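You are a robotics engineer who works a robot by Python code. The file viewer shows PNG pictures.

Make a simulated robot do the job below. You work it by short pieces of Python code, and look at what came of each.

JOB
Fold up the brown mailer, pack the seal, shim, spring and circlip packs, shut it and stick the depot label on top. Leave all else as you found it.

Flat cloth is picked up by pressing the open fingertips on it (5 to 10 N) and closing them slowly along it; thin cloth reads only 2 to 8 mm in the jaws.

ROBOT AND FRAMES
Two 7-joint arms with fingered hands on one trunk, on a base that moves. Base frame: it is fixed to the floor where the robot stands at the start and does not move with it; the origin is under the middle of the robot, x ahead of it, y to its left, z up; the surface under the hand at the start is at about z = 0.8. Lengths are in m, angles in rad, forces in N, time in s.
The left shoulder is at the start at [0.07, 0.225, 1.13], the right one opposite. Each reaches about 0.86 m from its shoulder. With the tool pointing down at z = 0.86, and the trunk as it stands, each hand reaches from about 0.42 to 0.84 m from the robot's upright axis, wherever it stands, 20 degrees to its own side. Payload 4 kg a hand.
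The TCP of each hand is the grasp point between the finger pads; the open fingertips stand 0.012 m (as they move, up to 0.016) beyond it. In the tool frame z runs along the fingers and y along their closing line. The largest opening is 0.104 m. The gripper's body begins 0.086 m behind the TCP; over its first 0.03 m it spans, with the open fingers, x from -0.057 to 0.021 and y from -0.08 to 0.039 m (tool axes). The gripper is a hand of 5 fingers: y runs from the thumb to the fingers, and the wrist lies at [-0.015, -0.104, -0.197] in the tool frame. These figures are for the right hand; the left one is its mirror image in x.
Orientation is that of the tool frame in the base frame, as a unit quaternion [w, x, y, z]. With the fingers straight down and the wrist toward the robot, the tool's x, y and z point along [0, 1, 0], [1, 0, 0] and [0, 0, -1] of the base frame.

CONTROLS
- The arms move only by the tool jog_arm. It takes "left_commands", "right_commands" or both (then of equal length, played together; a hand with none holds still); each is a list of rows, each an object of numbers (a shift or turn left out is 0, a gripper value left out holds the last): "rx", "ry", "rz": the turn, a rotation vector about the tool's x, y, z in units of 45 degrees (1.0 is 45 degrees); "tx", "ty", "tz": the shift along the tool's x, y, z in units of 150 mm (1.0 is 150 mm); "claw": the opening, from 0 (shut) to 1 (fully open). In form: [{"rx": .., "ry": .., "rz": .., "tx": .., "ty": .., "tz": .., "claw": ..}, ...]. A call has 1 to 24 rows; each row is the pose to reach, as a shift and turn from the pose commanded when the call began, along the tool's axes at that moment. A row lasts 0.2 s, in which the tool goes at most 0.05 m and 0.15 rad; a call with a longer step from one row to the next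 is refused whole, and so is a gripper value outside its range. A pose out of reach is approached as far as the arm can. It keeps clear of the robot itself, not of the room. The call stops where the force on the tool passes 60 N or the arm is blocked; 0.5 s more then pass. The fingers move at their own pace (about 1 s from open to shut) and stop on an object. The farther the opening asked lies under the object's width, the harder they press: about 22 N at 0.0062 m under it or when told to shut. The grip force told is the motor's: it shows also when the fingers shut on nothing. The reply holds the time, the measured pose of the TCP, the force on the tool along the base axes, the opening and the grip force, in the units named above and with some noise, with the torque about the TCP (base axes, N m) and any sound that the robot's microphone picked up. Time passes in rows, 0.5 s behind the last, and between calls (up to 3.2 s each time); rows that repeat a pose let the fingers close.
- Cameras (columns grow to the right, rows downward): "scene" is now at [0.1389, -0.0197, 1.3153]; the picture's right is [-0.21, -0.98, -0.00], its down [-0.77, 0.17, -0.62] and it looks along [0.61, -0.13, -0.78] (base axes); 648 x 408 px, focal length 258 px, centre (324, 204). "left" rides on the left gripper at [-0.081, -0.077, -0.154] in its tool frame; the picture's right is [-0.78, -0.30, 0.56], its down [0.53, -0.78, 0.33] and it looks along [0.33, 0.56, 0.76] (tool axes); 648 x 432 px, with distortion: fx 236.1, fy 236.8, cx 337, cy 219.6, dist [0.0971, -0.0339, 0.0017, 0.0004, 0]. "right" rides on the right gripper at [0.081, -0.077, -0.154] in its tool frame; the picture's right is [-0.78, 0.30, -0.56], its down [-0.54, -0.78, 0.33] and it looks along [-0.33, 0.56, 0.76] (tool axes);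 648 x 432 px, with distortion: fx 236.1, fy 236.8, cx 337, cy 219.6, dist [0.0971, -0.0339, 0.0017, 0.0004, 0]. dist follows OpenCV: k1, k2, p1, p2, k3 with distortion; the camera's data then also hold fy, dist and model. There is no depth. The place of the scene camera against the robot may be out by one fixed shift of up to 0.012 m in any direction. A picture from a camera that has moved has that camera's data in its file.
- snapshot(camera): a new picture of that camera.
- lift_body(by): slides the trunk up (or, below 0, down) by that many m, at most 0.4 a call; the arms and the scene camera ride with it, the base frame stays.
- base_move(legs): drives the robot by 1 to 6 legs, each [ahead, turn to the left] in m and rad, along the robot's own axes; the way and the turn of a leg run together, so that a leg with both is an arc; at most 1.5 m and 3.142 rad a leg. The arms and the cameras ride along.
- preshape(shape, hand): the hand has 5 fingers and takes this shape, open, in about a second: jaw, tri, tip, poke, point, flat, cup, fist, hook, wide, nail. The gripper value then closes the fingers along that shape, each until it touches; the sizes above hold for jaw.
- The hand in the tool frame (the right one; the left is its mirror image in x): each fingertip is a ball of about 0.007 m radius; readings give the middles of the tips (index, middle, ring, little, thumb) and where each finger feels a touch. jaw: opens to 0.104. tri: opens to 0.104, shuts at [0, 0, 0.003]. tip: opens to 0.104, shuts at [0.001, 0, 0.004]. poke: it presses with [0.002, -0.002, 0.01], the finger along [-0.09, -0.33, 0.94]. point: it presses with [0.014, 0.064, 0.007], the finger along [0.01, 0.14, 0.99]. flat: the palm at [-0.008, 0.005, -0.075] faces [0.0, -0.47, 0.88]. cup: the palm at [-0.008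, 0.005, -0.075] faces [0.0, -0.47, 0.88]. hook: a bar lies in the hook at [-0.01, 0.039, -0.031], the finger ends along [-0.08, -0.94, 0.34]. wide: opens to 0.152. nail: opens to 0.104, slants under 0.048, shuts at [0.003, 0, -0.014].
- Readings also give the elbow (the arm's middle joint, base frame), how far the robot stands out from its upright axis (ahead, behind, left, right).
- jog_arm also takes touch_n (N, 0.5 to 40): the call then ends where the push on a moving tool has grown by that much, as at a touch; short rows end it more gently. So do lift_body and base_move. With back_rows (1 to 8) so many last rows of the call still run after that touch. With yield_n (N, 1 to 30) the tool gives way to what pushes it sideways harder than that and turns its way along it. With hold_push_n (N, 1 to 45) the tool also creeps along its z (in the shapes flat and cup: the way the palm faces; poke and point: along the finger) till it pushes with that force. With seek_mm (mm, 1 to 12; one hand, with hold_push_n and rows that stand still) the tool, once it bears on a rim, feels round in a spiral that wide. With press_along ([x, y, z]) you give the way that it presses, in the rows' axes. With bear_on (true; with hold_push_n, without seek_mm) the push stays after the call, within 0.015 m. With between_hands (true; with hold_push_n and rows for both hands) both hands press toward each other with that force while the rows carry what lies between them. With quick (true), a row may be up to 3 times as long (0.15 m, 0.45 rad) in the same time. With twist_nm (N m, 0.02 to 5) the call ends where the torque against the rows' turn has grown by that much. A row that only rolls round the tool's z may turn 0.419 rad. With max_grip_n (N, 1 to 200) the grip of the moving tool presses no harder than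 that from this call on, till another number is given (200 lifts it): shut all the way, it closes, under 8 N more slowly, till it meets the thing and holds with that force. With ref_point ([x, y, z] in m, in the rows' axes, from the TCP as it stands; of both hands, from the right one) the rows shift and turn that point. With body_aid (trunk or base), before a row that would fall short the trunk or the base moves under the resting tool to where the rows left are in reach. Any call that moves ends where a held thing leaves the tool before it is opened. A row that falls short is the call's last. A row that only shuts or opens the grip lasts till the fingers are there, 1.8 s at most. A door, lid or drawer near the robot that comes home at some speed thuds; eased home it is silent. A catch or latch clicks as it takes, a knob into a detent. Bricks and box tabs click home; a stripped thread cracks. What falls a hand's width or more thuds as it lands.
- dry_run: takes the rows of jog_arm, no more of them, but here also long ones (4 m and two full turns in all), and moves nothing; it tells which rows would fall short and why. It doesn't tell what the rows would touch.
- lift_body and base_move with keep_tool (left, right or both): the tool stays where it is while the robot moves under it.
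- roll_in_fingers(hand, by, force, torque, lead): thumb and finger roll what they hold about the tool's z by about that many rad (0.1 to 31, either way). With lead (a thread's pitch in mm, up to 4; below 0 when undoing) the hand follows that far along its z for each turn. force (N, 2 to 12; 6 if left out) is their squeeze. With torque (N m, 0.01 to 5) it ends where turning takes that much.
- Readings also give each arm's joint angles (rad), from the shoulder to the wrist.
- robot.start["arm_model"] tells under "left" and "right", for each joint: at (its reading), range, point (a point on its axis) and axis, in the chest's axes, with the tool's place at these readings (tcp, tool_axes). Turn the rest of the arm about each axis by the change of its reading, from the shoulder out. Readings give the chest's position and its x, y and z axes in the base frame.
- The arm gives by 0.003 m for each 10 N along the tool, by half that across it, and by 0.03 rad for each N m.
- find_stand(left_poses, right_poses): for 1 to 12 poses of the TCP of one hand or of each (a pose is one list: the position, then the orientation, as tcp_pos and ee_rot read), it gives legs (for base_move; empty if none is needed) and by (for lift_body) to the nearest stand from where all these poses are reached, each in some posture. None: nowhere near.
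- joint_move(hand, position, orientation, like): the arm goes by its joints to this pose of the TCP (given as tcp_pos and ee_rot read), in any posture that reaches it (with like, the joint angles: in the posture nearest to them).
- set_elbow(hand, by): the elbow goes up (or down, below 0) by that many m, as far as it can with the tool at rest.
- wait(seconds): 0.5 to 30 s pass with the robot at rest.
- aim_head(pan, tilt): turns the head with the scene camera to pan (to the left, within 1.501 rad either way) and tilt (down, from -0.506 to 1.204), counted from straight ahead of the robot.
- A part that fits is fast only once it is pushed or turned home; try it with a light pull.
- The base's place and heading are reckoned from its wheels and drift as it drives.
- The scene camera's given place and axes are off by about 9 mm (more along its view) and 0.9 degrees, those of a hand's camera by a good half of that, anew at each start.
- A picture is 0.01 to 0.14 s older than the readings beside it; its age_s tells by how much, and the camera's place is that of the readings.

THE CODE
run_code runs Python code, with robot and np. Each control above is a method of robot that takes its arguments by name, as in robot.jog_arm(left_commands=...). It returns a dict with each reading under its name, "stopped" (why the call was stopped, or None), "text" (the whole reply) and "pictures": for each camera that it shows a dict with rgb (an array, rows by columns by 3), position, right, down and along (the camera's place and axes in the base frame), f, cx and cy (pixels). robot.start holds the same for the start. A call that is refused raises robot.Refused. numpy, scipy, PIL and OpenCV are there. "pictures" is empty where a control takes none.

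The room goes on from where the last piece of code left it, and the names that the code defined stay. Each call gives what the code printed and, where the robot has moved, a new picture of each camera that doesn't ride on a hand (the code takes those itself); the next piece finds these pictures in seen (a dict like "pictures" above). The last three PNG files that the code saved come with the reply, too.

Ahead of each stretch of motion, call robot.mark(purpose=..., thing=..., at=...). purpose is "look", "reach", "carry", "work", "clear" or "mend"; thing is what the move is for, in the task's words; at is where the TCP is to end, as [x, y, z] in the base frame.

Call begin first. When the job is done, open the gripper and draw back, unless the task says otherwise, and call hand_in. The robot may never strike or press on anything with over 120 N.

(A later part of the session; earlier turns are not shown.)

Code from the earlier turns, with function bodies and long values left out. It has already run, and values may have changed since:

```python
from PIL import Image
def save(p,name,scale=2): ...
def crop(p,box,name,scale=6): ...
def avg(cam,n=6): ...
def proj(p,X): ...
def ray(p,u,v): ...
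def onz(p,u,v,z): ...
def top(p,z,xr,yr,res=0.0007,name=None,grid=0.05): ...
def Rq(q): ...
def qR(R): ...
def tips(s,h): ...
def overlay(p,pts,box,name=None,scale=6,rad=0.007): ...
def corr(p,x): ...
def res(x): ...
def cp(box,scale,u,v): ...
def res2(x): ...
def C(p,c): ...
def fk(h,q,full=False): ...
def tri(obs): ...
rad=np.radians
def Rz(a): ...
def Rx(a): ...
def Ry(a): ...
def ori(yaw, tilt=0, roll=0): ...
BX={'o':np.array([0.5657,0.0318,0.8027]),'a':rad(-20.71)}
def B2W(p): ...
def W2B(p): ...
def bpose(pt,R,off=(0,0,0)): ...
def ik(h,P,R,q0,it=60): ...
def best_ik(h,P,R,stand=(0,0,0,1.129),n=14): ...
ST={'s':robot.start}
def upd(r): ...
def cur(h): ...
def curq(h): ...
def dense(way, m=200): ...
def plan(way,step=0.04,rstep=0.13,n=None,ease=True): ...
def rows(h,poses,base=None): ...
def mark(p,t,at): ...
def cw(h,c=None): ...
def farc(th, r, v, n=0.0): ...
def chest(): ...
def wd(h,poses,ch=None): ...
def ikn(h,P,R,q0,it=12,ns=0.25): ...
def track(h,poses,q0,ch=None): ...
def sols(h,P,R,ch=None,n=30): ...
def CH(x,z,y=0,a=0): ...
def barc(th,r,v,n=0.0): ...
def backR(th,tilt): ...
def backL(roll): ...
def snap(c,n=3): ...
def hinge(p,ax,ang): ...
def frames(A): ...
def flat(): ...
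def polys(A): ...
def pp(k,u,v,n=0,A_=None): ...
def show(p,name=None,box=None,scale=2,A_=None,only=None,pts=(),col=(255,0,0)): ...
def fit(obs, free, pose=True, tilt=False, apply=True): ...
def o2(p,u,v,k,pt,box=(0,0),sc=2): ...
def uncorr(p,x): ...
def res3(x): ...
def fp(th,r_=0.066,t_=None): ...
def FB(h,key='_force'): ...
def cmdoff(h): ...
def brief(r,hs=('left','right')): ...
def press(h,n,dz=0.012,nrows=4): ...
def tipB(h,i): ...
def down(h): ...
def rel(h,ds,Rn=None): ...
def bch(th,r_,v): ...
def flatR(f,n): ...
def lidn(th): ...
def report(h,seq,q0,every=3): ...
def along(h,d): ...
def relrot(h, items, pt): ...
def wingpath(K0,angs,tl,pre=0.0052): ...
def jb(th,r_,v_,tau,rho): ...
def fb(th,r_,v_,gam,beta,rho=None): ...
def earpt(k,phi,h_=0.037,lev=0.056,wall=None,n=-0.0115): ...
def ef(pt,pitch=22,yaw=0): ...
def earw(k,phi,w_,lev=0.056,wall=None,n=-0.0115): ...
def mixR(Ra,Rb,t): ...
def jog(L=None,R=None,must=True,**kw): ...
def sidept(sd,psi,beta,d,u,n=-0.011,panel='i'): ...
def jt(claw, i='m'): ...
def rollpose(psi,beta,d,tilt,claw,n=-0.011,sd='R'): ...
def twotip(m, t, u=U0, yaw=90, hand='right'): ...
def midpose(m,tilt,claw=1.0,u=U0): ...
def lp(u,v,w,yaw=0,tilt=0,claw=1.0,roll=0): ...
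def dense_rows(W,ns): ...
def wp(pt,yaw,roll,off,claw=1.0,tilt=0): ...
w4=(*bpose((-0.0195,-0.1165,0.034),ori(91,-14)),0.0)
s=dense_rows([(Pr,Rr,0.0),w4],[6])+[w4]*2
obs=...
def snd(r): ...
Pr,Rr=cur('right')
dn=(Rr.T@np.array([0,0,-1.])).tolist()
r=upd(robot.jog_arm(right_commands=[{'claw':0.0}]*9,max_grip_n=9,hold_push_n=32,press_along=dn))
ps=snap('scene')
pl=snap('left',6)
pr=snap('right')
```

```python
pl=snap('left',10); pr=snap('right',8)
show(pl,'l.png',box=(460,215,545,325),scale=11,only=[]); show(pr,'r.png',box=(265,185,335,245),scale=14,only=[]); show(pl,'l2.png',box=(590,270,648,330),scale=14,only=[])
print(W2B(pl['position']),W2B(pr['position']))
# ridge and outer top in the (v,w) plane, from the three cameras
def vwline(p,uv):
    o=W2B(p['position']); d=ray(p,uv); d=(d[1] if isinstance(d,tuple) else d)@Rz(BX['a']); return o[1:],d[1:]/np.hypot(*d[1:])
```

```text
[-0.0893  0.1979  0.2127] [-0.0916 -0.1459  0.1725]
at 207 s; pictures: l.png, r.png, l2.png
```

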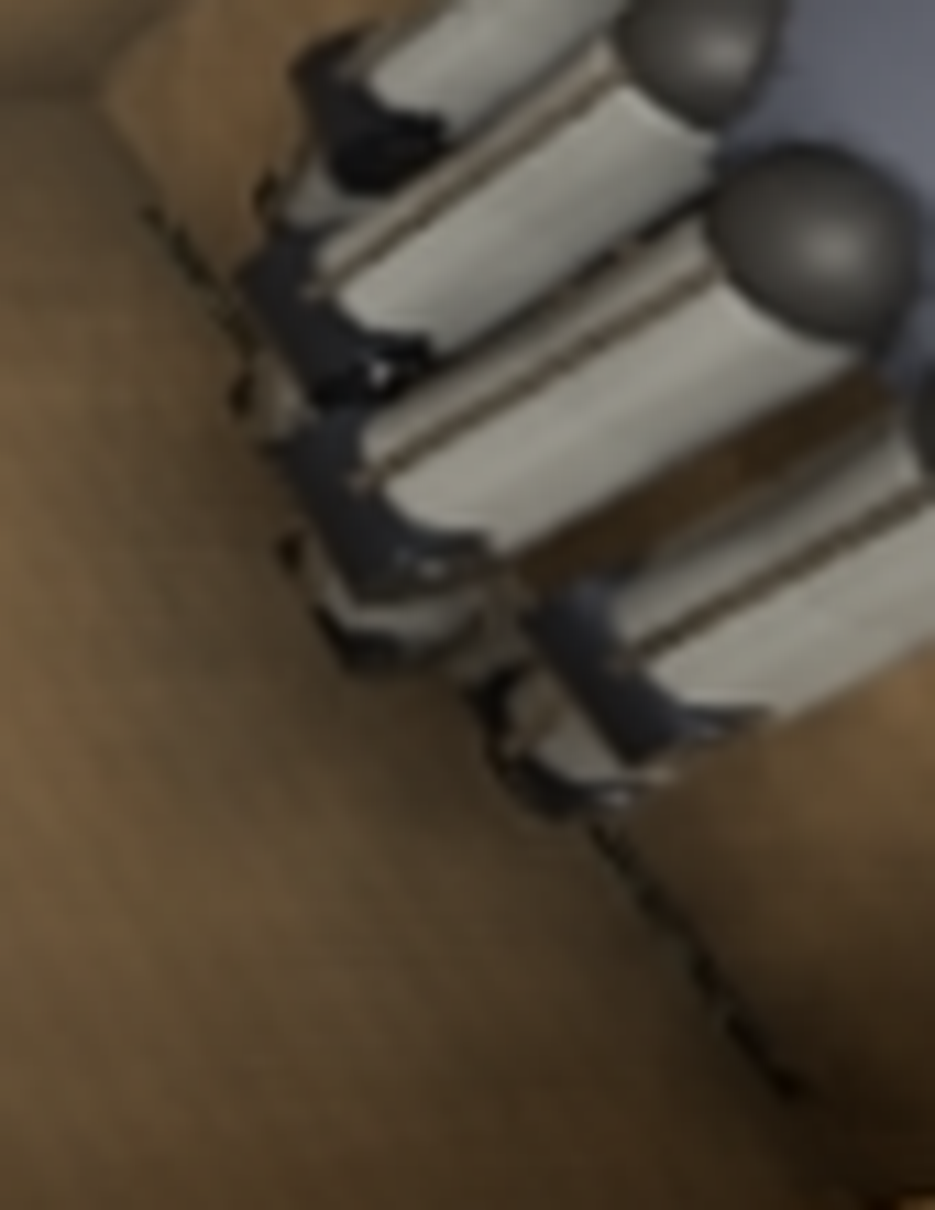

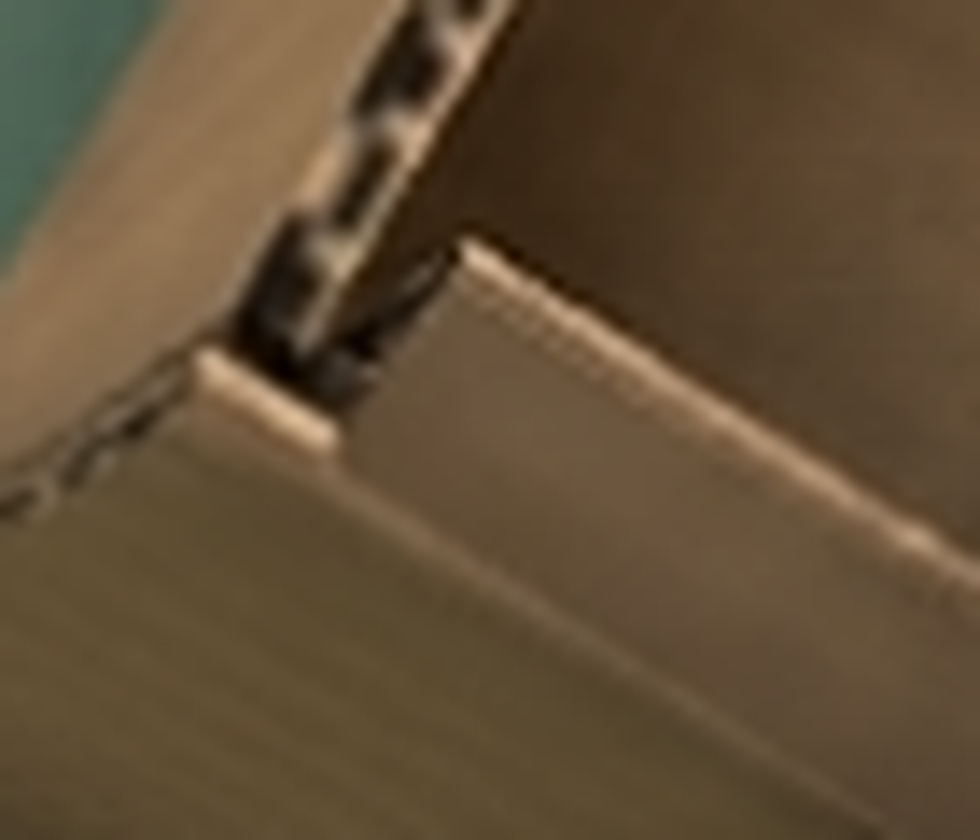

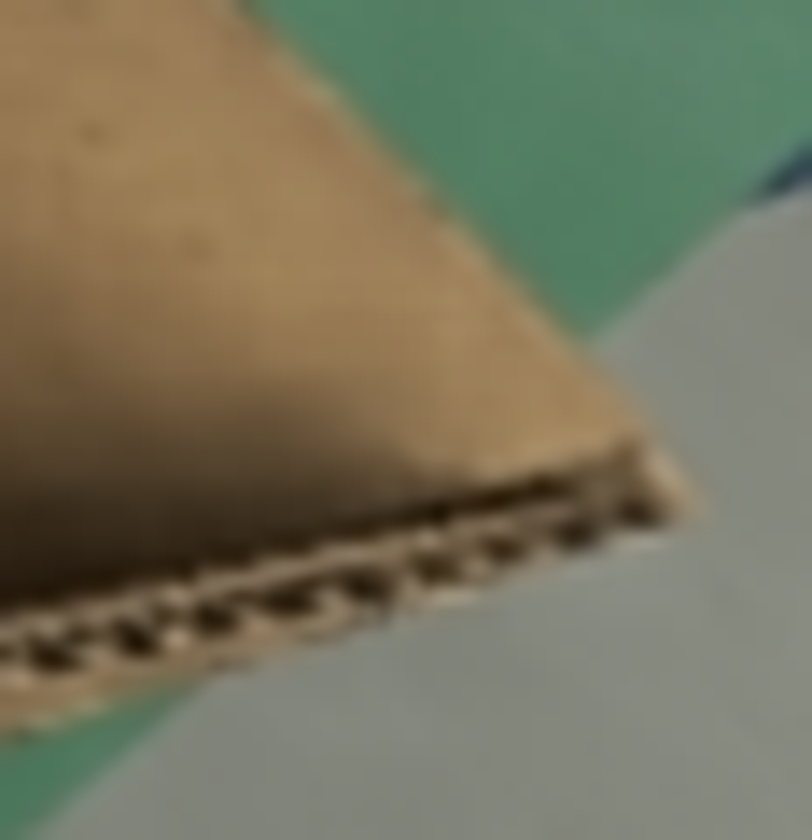

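```python
Pr,Rr=cur('right'); off=cmdoff('right'); print(off@Rz(BX['a']),ST['s']['right_fingertips'])
Rb=Rz(BX['a']).T@Rr; print(np.degrees(np.arctan2(Rb[2,1],Rb[1,1])),Rb.round(2))
w5=(*bpose((-0.020,-0.1135,0.0135),ori(89,-11)),0.0); w6=(*bpose((-0.020,-0.1138,0.0160),ori(89,9)),0.0)
s=dense_rows([(Pr+off,Rr,0.0),w5,w6],[2,4])+[w6]
mark('work','mailer right inner wall, top down',w6[0])
r=jog(R=s,must=False); snd(r)
print(W2B(tips(ST['s'],'right')).round(4),ST['s']['right_torque'])
Pr,Rr=cur('right'); dn=(Rr.T@np.array([0,0,-1.])).tolist()
r=upd(robot.jog_arm(right_commands=[{'claw':0.0}]*6,hold_push_n=40,press_along=dn)); brief(r,['right']); snd(r)
print(ST['s']['right_grasp_force'],ST['s']['right_torque'],FB('right','_mean force'),FB('left','_mean force'))
print(W2B(tips(ST['s'],'right')).round(4))
ps=snap('scene'); pl=snap('left',6); pr=snap('right')
show(ps,'s.png',box=(220,180,380,310),scale=8,only=[]); show(pl,'l.png',box=(440,160,648,350),scale=5,only=[]); show(pr,'r.png',box=(200,150,400,330),scale=5,only=[])
```

```text
[-0.0001 -0.001  -0.0126] [[0.0064, 0.01, 0.0027], [-0.0105, 0.012, 0.0036], [-0.027, 0.0119, -0.0002], [-0.0422, 0.0137, -0.0134], [0.0021, -0.0114, 0.0017]]
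-13.089396775946634 [[-1.    0.03 -0.  ]
 [ 0.03  0.97 -0.23]
 [-0.   -0.23 -0.97]]
t 209.0 stopped: 
  right W [ 0.4966 -0.0753  0.8197] B [-0.0208 -0.1126  0.0164] FB [ 0.9 -2.4 -0.6] w 0.013 q [ 0.04  0.47 -0.42  2.07  0.97 -1.27 -0.7 ] elb [ 0.22 -0.37  0.92]
  * left_touch [[-0.007, 0.0729, -0.0084], None, None, [0.042, 0.0499, -0.0358], [-0.0022, -0.073, -0.0051]]
  * right_touch [[0.0057, 0.0067, 0.0022], [-0.0103, 0.0063, 0.0021], None, [-0.0488, 0.0152, -0.0678], [0.0011, -0.004, 0.0024]]
SOUND: []
[[-0.0271 -0.1003  0.0149]
 [-0.0101 -0.1004  0.0144]
 [ 0.0064 -0.1012  0.0181]
 [ 0.0216 -0.1014  0.0313]
 [-0.0215 -0.1223  0.0125]] [-0.06, 0.04, 0.05]
t 210.7 stopped: 
  right W [ 0.4965 -0.0759  0.8127] B [-0.0207 -0.1133  0.0094] FB [-1.  -8.6 41.2] w 0.0153 q [ 0.04  0.47 -0.42  2.05  0.97 -1.24 -0.73] elb [ 0.22 -0.36  0.92]
  * left_mean force [1.11, 2.88, 0.71]
  * left_touch [[-0.0081, 0.0731, -0.0083], None, None, None, [-0.0012, -0.0719, -0.005]]
  * right_mean force [-1.82, -6.16, 24.59]
  * right_touch [[0.0086, 0.0099, 0.0085], [-0.0091, 0.006, 0.0032], None, [-0.0483, 0.0144, -0.0724], [0.0026, -0.0088, 0.0067]]
SOUND: []
9.3 [-0.38, 0.23, 0.11] [-0.2028 -6.42   24.59  ] [0.3455 3.0671 0.71  ]
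[[-0.0263 -0.1029  0.0091]
 [-0.0094 -0.1026  0.0084]
 [ 0.0064 -0.1018  0.0116]
 [ 0.0216 -0.1006  0.0251]
 [-0.0218 -0.1231  0.0069]]
at 211 s; pictures: scene, s.png, l.png, r.png
```

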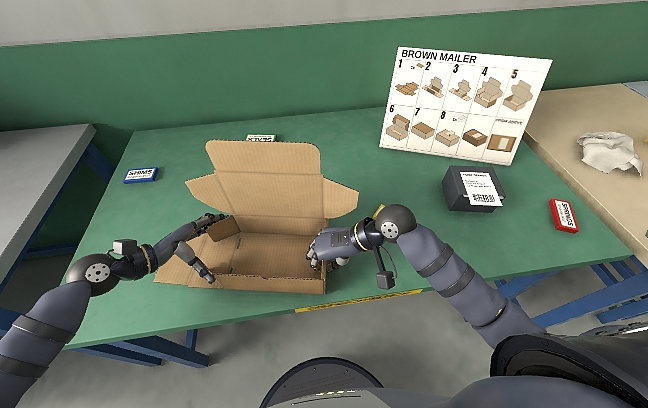

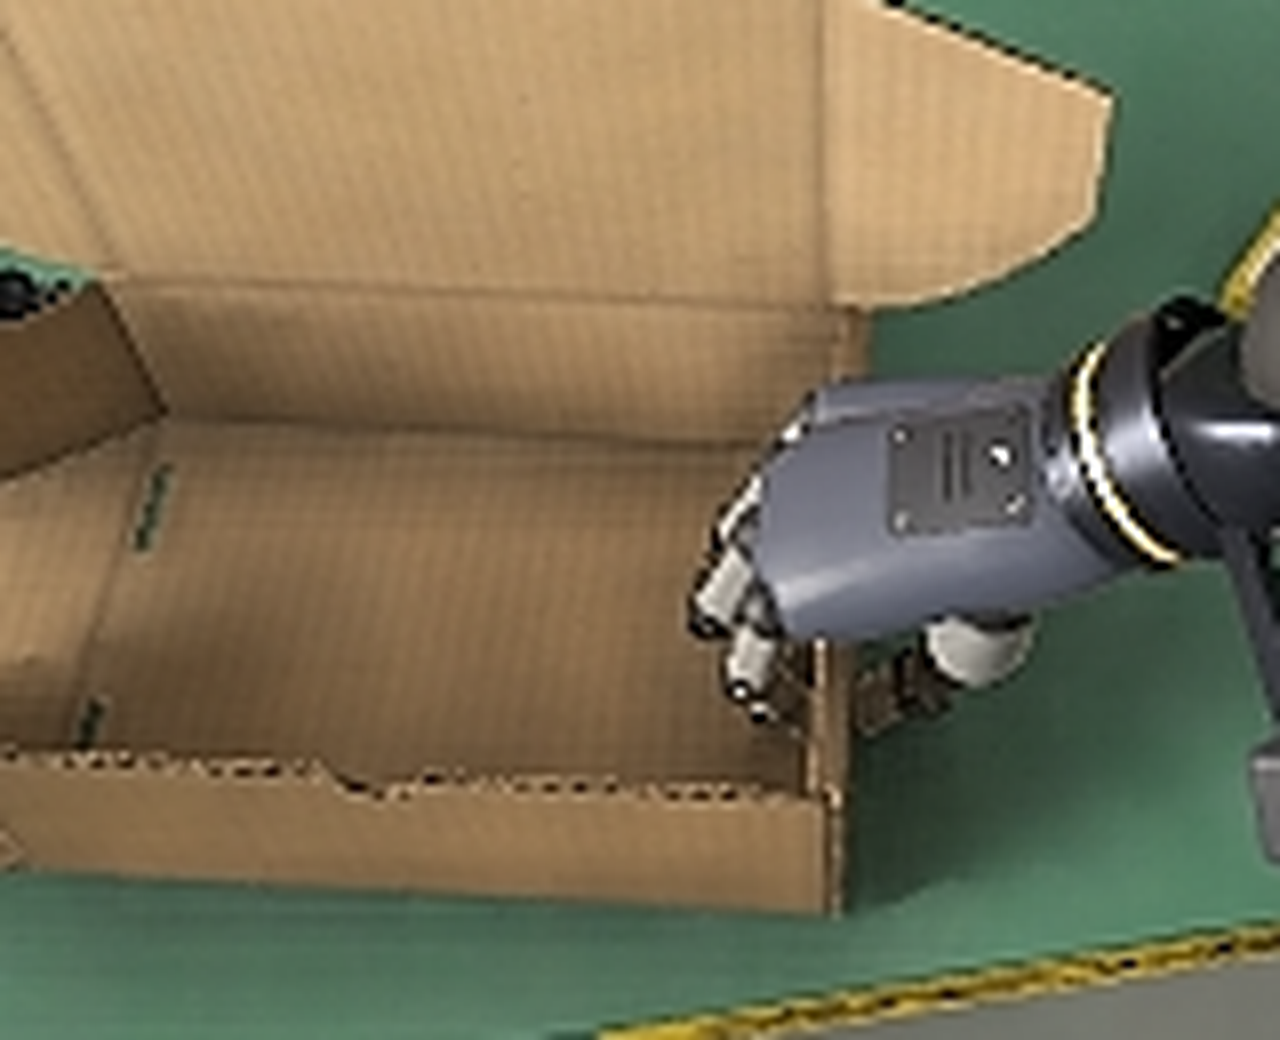

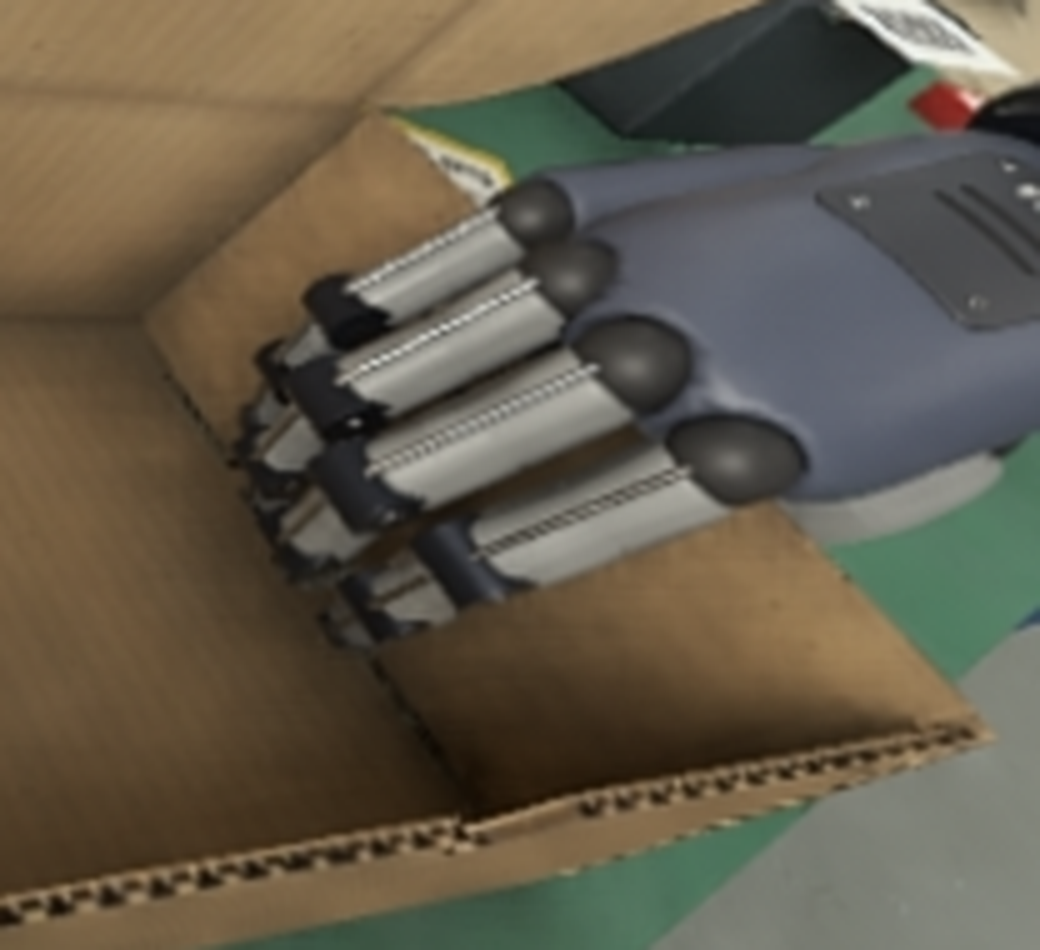

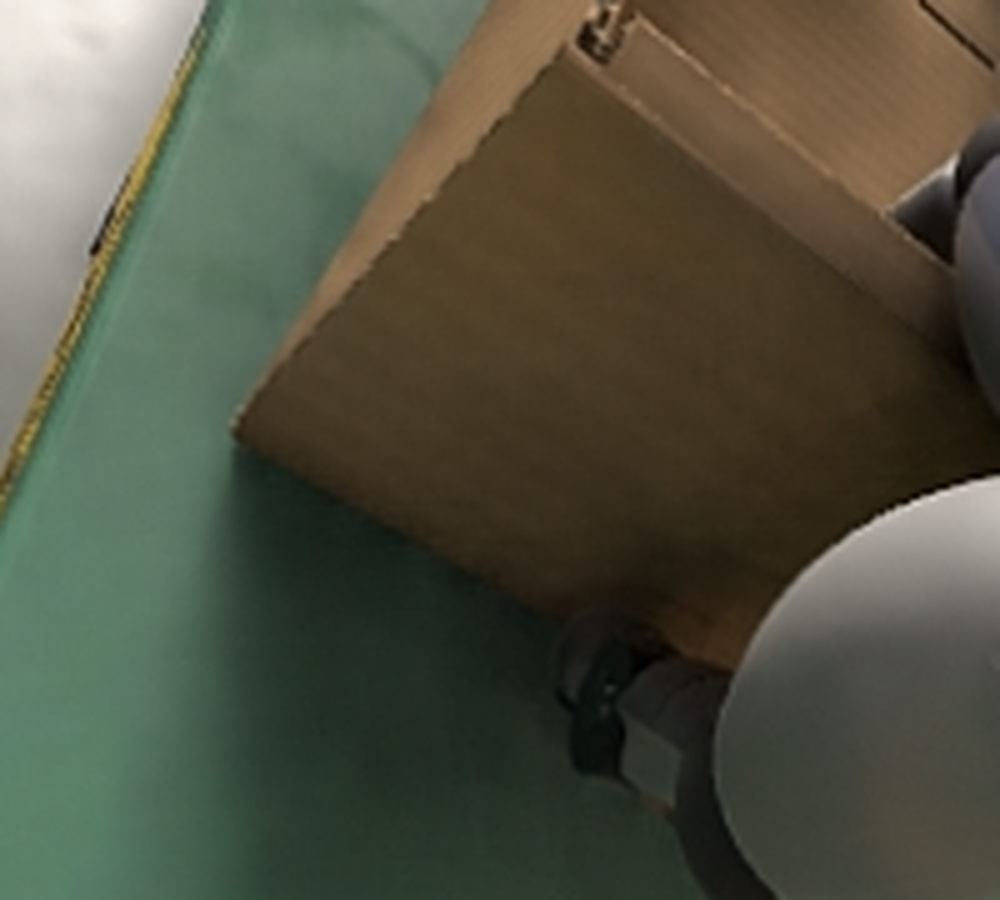

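```python
pl=snap('left',12); pr=snap('right',8)
im=show(pl,None,box=(465,220,545,330),scale=10,only=[]); Image.fromarray(np.clip(im.astype(float)*2.0,0,255).astype(np.uint8)).save('l.png')
show(pr,'r.png',box=(295,135,355,185),scale=16,only=[]); show(pl,'l2.png',box=(590,270,648,330),scale=14,only=[])
print(r['text'][:300]); print(list(r.keys()))
```

```text
t: 210.7
left_tcp_pos: [0.5743, 0.1498, 0.8592]
left_ee_rot: [0.281, 0.692, 0.571, -0.339]
left_force: [1.6, 1.7, 1.0]
left_mean force: [1.11, 2.88, 0.71]
left_torque: [-0.06, -0.02, 0.02]
left_grip_width: 0.1385
left_grasp_force: 3.7
left_shape: wide
left_fingertips: [[-0.0059, 0.0775, -0.0101], [0
['stopped', 'text', 't', 'left_tcp_pos', 'left_ee_rot', 'left_force', 'left_mean force', 'left_torque', 'left_grip_width', 'left_grasp_force', 'left_shape', 'left_fingertips', 'left_touch', 'left_joint angles', 'left_elbow', 'right_tcp_pos', 'right_ee_rot', 'right_force', 'right_mean force', 'right_torque', 'right_grip_width', 'right_grasp_force', 'right_shape', 'right_fingertips', 'right_touch', 'right_joint angles', 'right_elbow', "right joints allow a turn about the tool's z of", 'trunk travel left (down, up)', 'robot x, y, heading', 'stands out', 'chest position', 'chest axes', 'head pan, tilt', 'pictures']
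at 211 s; pictures: l.png, r.png, l2.png
```

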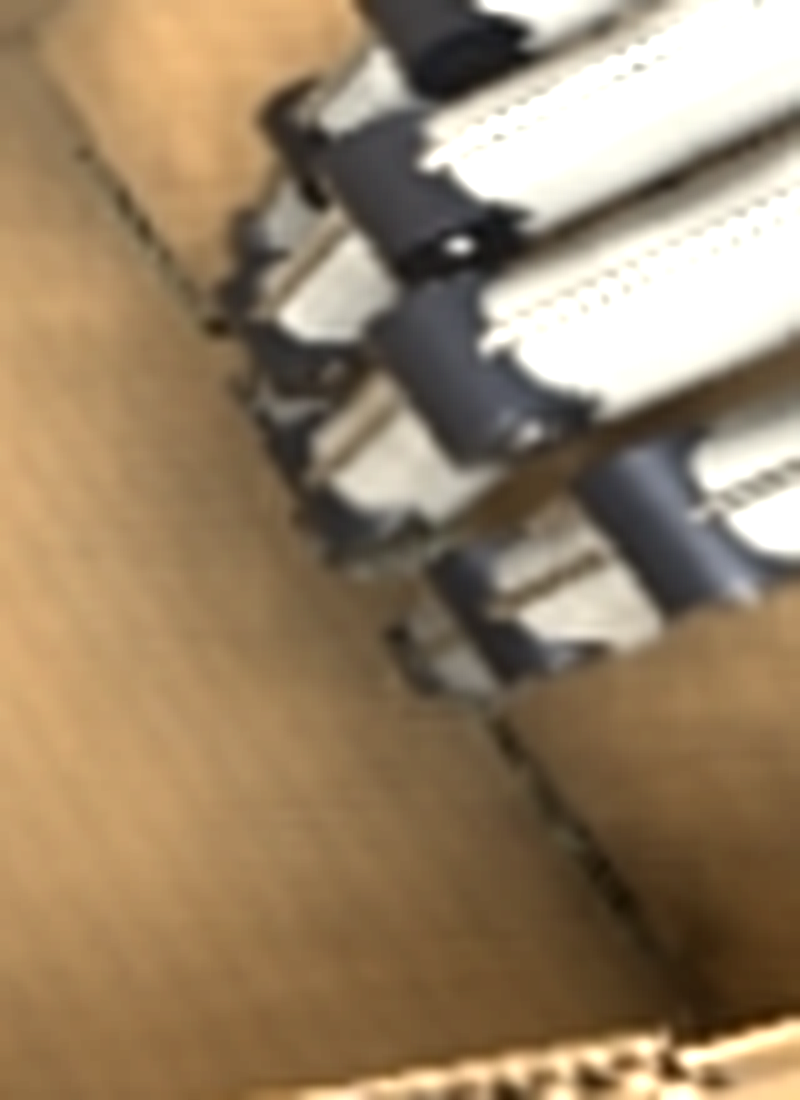

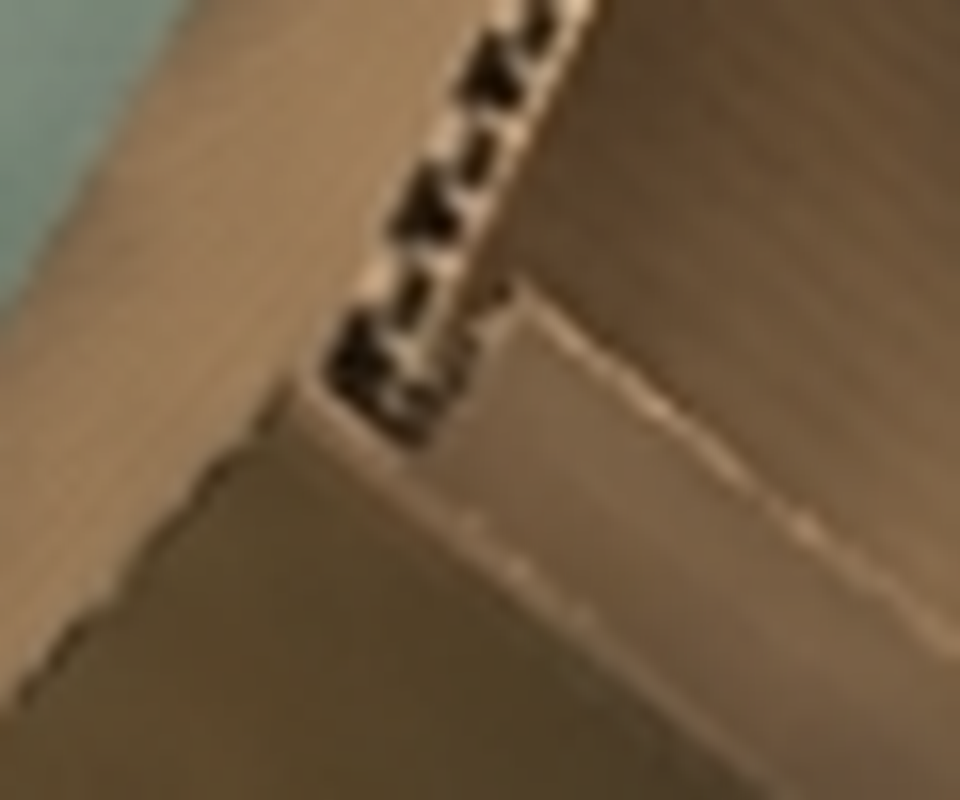

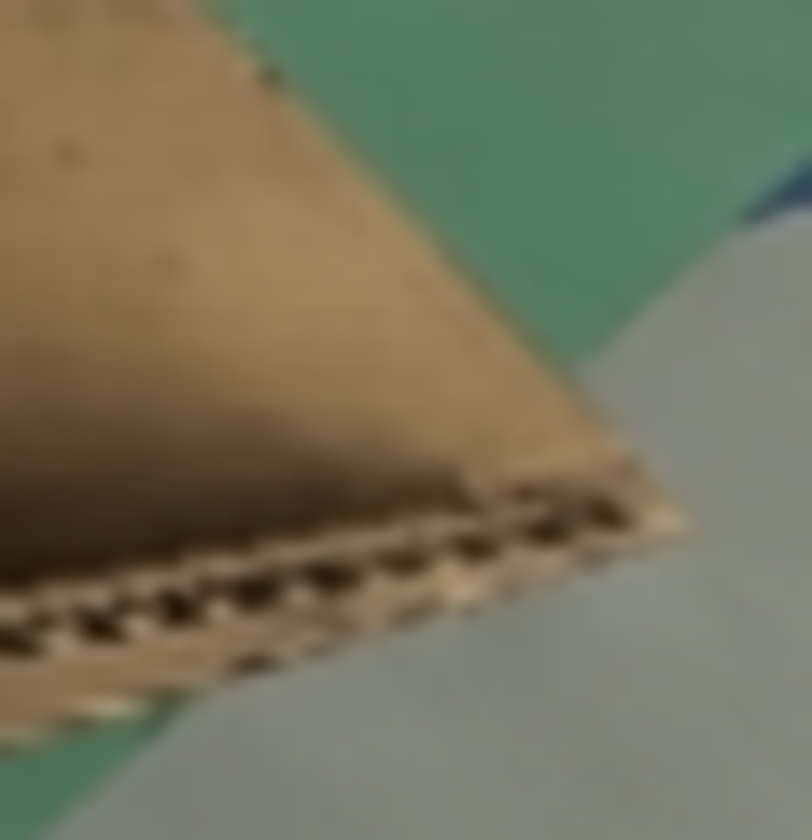

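```python
Pr,Rr=cur('right'); dn=(Rr.T@np.array([0,0,-1.])).tolist()
eu=Rz(BX['a'])@[1,0,0]; ev=Rz(BX['a'])@[0,1,0]
rv=Rr.T@(ev*rad(7))/(np.pi/4)   # about +v: top of the hand toward +u
print(Rot.from_rotvec(ev*rad(7)).apply([0,0,1])@eu if 'Rot' in globals() else '')
rowsR=[dict(rx=float(rv[0]*f),ry=float(rv[1]*f),rz=float(rv[2]*f),claw=0.0) for f in (0.25,0.5,0.75,1,1,1,1)]
mark('work','mailer right inner wall, top down',Pr+[0,0,0.004])
r=upd(robot.jog_arm(right_commands=rowsR,max_grip_n=5,hold_push_n=40,press_along=dn,ref_point=[-0.0483,0.0144,-0.0724])); brief(r,['right']); snd(r)
print(ST['s']['right_grasp_force'],np.array(ST['s']['right_torque'])@Rz(BX['a']),FB('right','_mean force'),FB('left','_mean force'))
print(W2B(tips(ST['s'],'right')).round(4))
ps=snap('scene'); pl=snap('left',10); pr=snap('right')
im=show(pl,None,box=(465,220,545,330),scale=10,only=[]); Image.fromarray(np.clip(im.astype(float)*2.0,0,255).astype(np.uint8)).save('l.png')
show(ps,'s.png',box=(220,180,380,310),scale=8,only=[]); show(pr,'r.png',box=(220,110,420,290),scale=5,only=[])
```

```text
t 212.5 stopped: 
  right W [ 0.4919 -0.0733  0.8131] B [-0.0258 -0.1119  0.0098] FB [ 2.  -7.2 40.5] w 0.0129 q [ 0.06  0.47 -0.42  2.02  1.03 -1.27 -0.71] elb [ 0.22 -0.37  0.92]
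  * left_mean force [1.54, 2.54, 0.91]
  * left_touch [[-0.0066, 0.0725, -0.0083], None, None, None, [-0.001, -0.0547, -0.0299]]
  * right_mean force [0.36, -7.63, 39.22]
  * right_touch [[0.0061, 0.0047, 0.0024], None, None, [-0.0494, 0.0146, -0.0747], [-0.0023, -0.0112, 0.0077]]
SOUND: []
5.4 [-0.3771 -1.2459  0.09  ] [ 2.2781 -7.2909 39.22  ] [0.8475 2.8469 0.91  ]
[[-0.0315 -0.0997  0.008 ]
 [-0.0147 -0.0999  0.0072]
 [ 0.0014 -0.1005  0.01  ]
 [ 0.0184 -0.0973  0.0219]
 [-0.0217 -0.123   0.0058]]
at 213 s; pictures: scene, l.png, s.png, r.png
```

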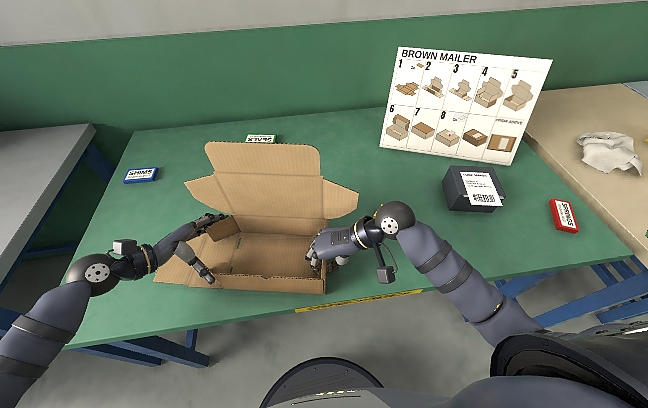

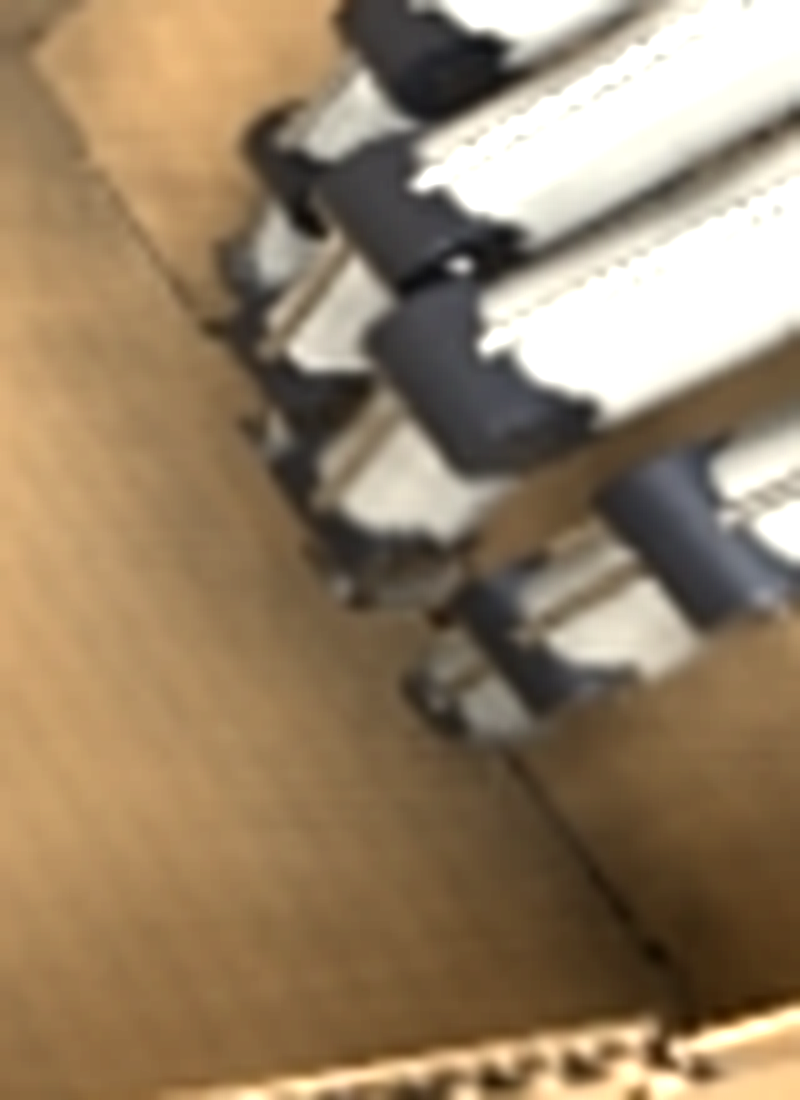

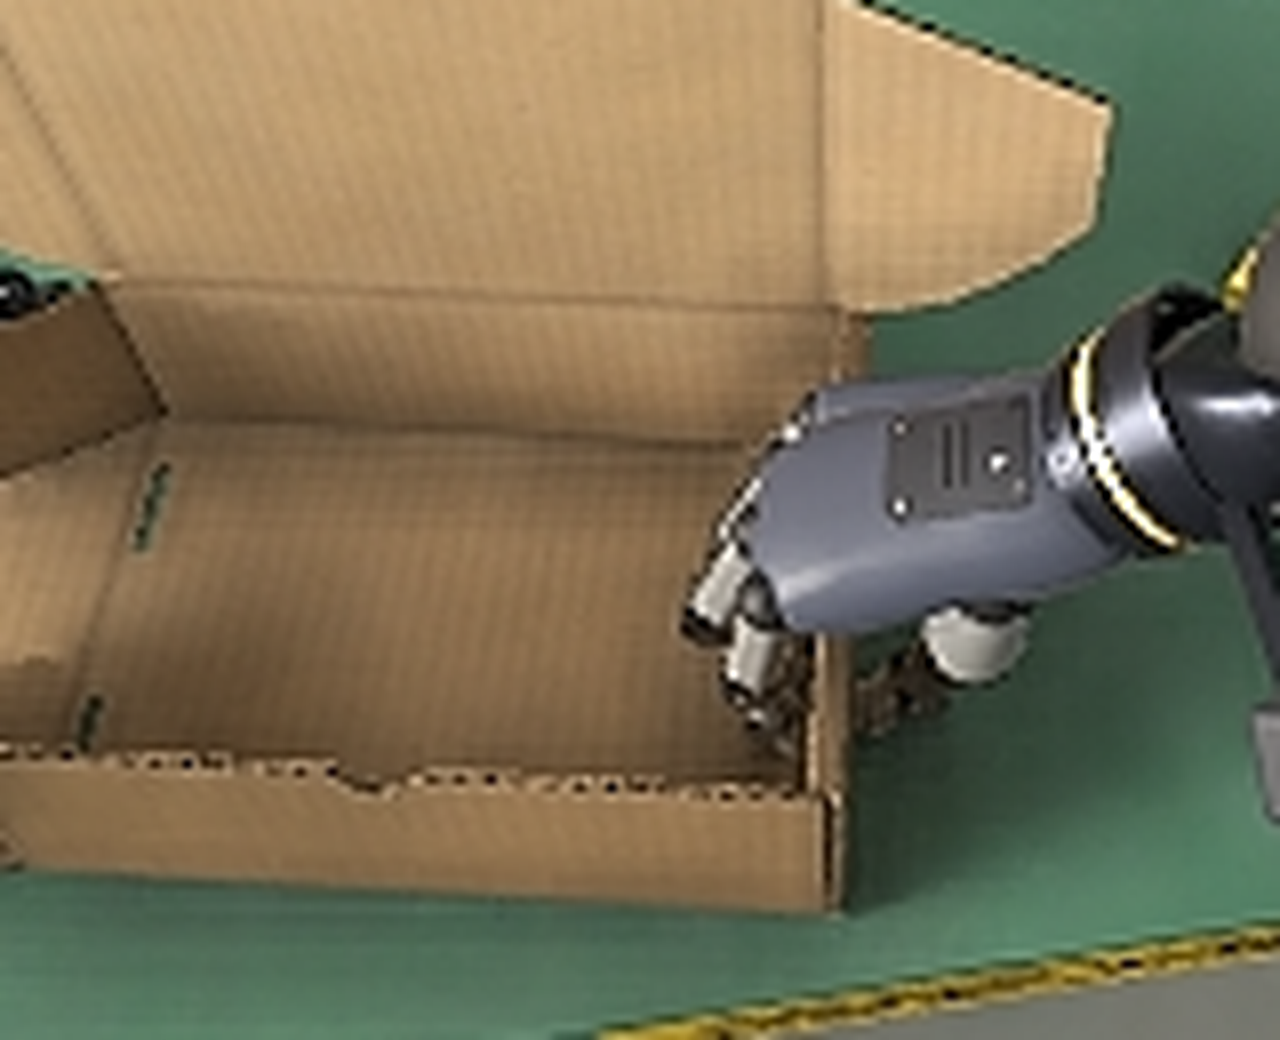

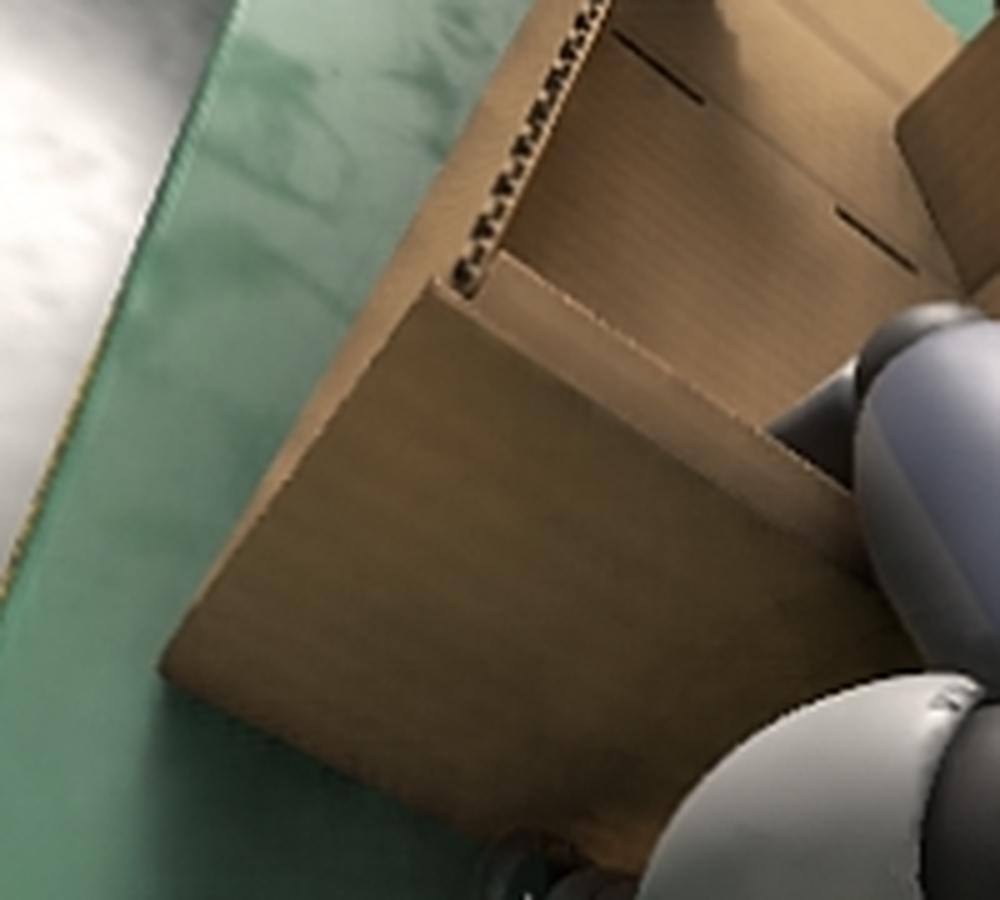

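```python
r=upd(robot.wait(seconds=0.5)); snd(r); print(r['text'])
print(robot.start['text'][:3000])
```

```text
SOUND: []
t: 213.1
left_tcp_pos: [0.5743, 0.1499, 0.8594]
left_ee_rot: [0.281, 0.692, 0.571, -0.339]
left_force: [2.0, 2.8, 0.1]
left_mean force: [1.67, 2.6, 0.73]
left_torque: [-0.02, 0.01, 0.01]
left_grip_width: 0.1382
left_grasp_force: 0.7
left_shape: wide
left_fingertips: [[-0.007, 0.0779, -0.0105], [0.0109, 0.0752, -0.0068], [0.027, 0.076, -0.0107], [0.043, 0.0685, -0.0275], [0.0011, -0.0768, -0.008]]
left_touch: [[-0.0069, 0.0722, -0.0085], -, -, -, [0.0001, -0.0539, -0.0292]]
left_joint angles: [0.058, 0.834, -0.41, 1.861, 1.527, -0.675, 0.237]
left_elbow: [0.2243, 0.4627, 0.9938]
right_tcp_pos: [0.4918, -0.0733, 0.8131]
right_ee_rot: [-0.023, 0.136, 0.987, 0.078]
right_force: [0.7, -8.4, 39.8]
right_mean force: [0.16, -8.02, 40.87]
right_torque: [-0.69, -1.11, 0.07]
right_grip_width: 0.0129
right_grasp_force: 4.8
right_shape: jaw
right_fingertips: [[0.0057, 0.0117, 0.004], [-0.0111, 0.0117, 0.0036], [-0.027, 0.0119, -0.0002], [-0.0431, 0.0172, -0.0126], [-0.0045, -0.0115, 0.002]]
right_touch: [[0.0062, 0.005, 0.0024], -, -, [-0.0485, 0.0155, -0.0756], [-0.0017, -0.011, 0.0085]]
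right_joint angles: [0.056, 0.466, -0.421, 2.023, 1.028, -1.272, -0.707]
right_elbow: [0.2237, -0.3679, 0.9233]
trunk travel left (down, up): [-0.715, 0.225]
robot x, y, heading: [0.1217, -0.0002, -0.002]
stands out: [0.545, 0.27, 0.545, 0.44]
chest position: [0.1192, 0.0005, 1.2204]
chest axes: [[1.0, -0.0016, 0.003], [0.0016, 1.0, -0.0001], [-0.003, 0.0001, 1.0]]
head pan, tilt: [-0.216, 0.902]
t: 0.0
left_tcp_pos: [0.6104, -0.0382, 1.0387]
left_ee_rot: [0.0, 0.707, 0.707, 0.0]
left_force: [0.3, -0.5, -0.5]
left_torque: [0.0, -0.03, 0.02]
left_grip_width: 0.1038
left_grasp_force: 0.1
left_shape: jaw
left_fingertips: [[-0.006, 0.058, 0.0027], [0.011, 0.0592, 0.0039], [0.0283, 0.0599, -0.0001], [0.0427, 0.0577, -0.0186], [-0.0001, -0.0589, 0.0023]]
left_joint angles: [1.299, -0.026, -0.826, 1.417, 0.471, -1.878, 0.873]
left_elbow: [0.3923, 0.2038, 1.0574]
right_tcp_pos: [0.4049, -0.3668, 1.0282]
right_ee_rot: [0.0, 0.707, 0.707, 0.0]
right_force: [-0.1, -0.8, 0.0]
right_torque: [-0.01, -0.03, 0.0]
right_grip_width: 0.1035
right_grasp_force: 0.1
right_shape: jaw
right_fingertips: [[0.0065, 0.0586, 0.0027], [-0.0107, 0.0592, 0.0039], [-0.0279, 0.0589, -0.0003], [-0.0431, 0.0568, -0.0194], [0.0001, -0.059, 0.0022]]
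right_joint angles: [0.295, 2.281, -0.323, 2.314, 1.707, -0.607, 0.684]
right_elbow: [0.0252, -0.4795, 1.3351]
trunk travel left (down, up): [-0.625, 0.315]
robot x, y, heading: [-0.0008, -0.001, 0.0]
stands out: [0.686, 0.27, 0.308, 0.558]
chest position: [0.0013, -0.0004, 1.1293]
chest axes: [[1.0, 0.0, -0.0002], [0.0, 1.0, 0.0002], [0.0002, -0.0002, 1.0]]
head pan, tilt: [-0.216, 0.902]
at 213 s; pictures: scene
```

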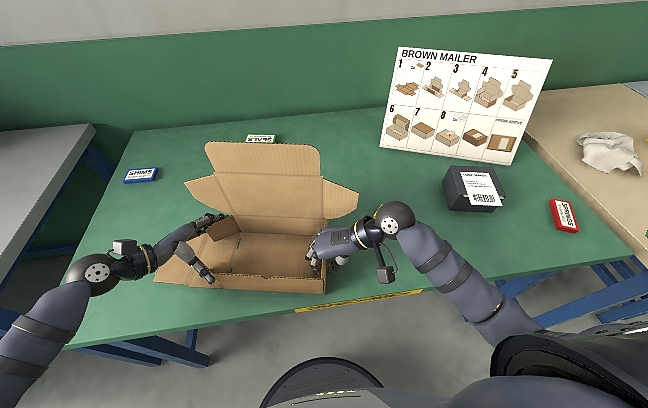

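```python
Pr,Rr=cur('right'); dn=(Rr.T@np.array([0,0,-1.])).tolist()
mark('work','mailer right inner wall, tabs',Pr)
r=upd(robot.jog_arm(right_commands=[{'claw':0.0}]*4,max_grip_n=14,hold_push_n=44,press_along=dn)); brief(r,['right']); snd(r)
print(ST['s']['right_grasp_force'],np.array(ST['s']['right_torque'])@Rz(BX['a']),FB('right','_mean force'))
print(W2B(tips(ST['s'],'right')).round(4))
pl=snap('left',12); pr=snap('right',6)
im=show(pl,None,box=(465,220,545,330),scale=10,only=[]); Image.fromarray(np.clip(im.astype(float)*2.0,0,255).astype(np.uint8)).save('l.png')
show(pr,'r.png',box=(295,140,355,190),scale=16,only=[]); show(pl,'l2.png',box=(590,270,648,330),scale=14,only=[])
```

```text
t 214.1 stopped: 
  right W [ 0.4919 -0.0736  0.8127] B [-0.0257 -0.1122  0.0094] FB [ 3.1 -8.3 44. ] w 0.0124 q [ 0.05  0.47 -0.42  2.02  1.03 -1.27 -0.71] elb [ 0.22 -0.37  0.92]
  * left_mean force [1.76, 2.77, 1.24]
  * left_touch [[-0.0072, 0.0718, -0.0079], None, None, None, [-0.001, -0.0541, -0.028]]
  * right_mean force [0.1, -9.13, 42.88]
  * right_touch [[0.0062, 0.0038, 0.0027], [-0.0138, 0.0069, 0.0054], [-0.0272, 0.0045, -0.0013], [-0.0491, 0.0149, -0.0755], [-0.0021, -0.0078, 0.0048]]
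SOUND: []
13.5 [-0.4415 -1.3557  0.13  ] [ 2.406  -8.8079 42.88  ]
[[-0.0313 -0.1024  0.0083]
 [-0.015  -0.1026  0.0083]
 [ 0.0023 -0.1019  0.0094]
 [ 0.0198 -0.0978  0.0216]
 [-0.0223 -0.1223  0.0058]]
at 214 s; pictures: scene, l.png, r.png, l2.png
```

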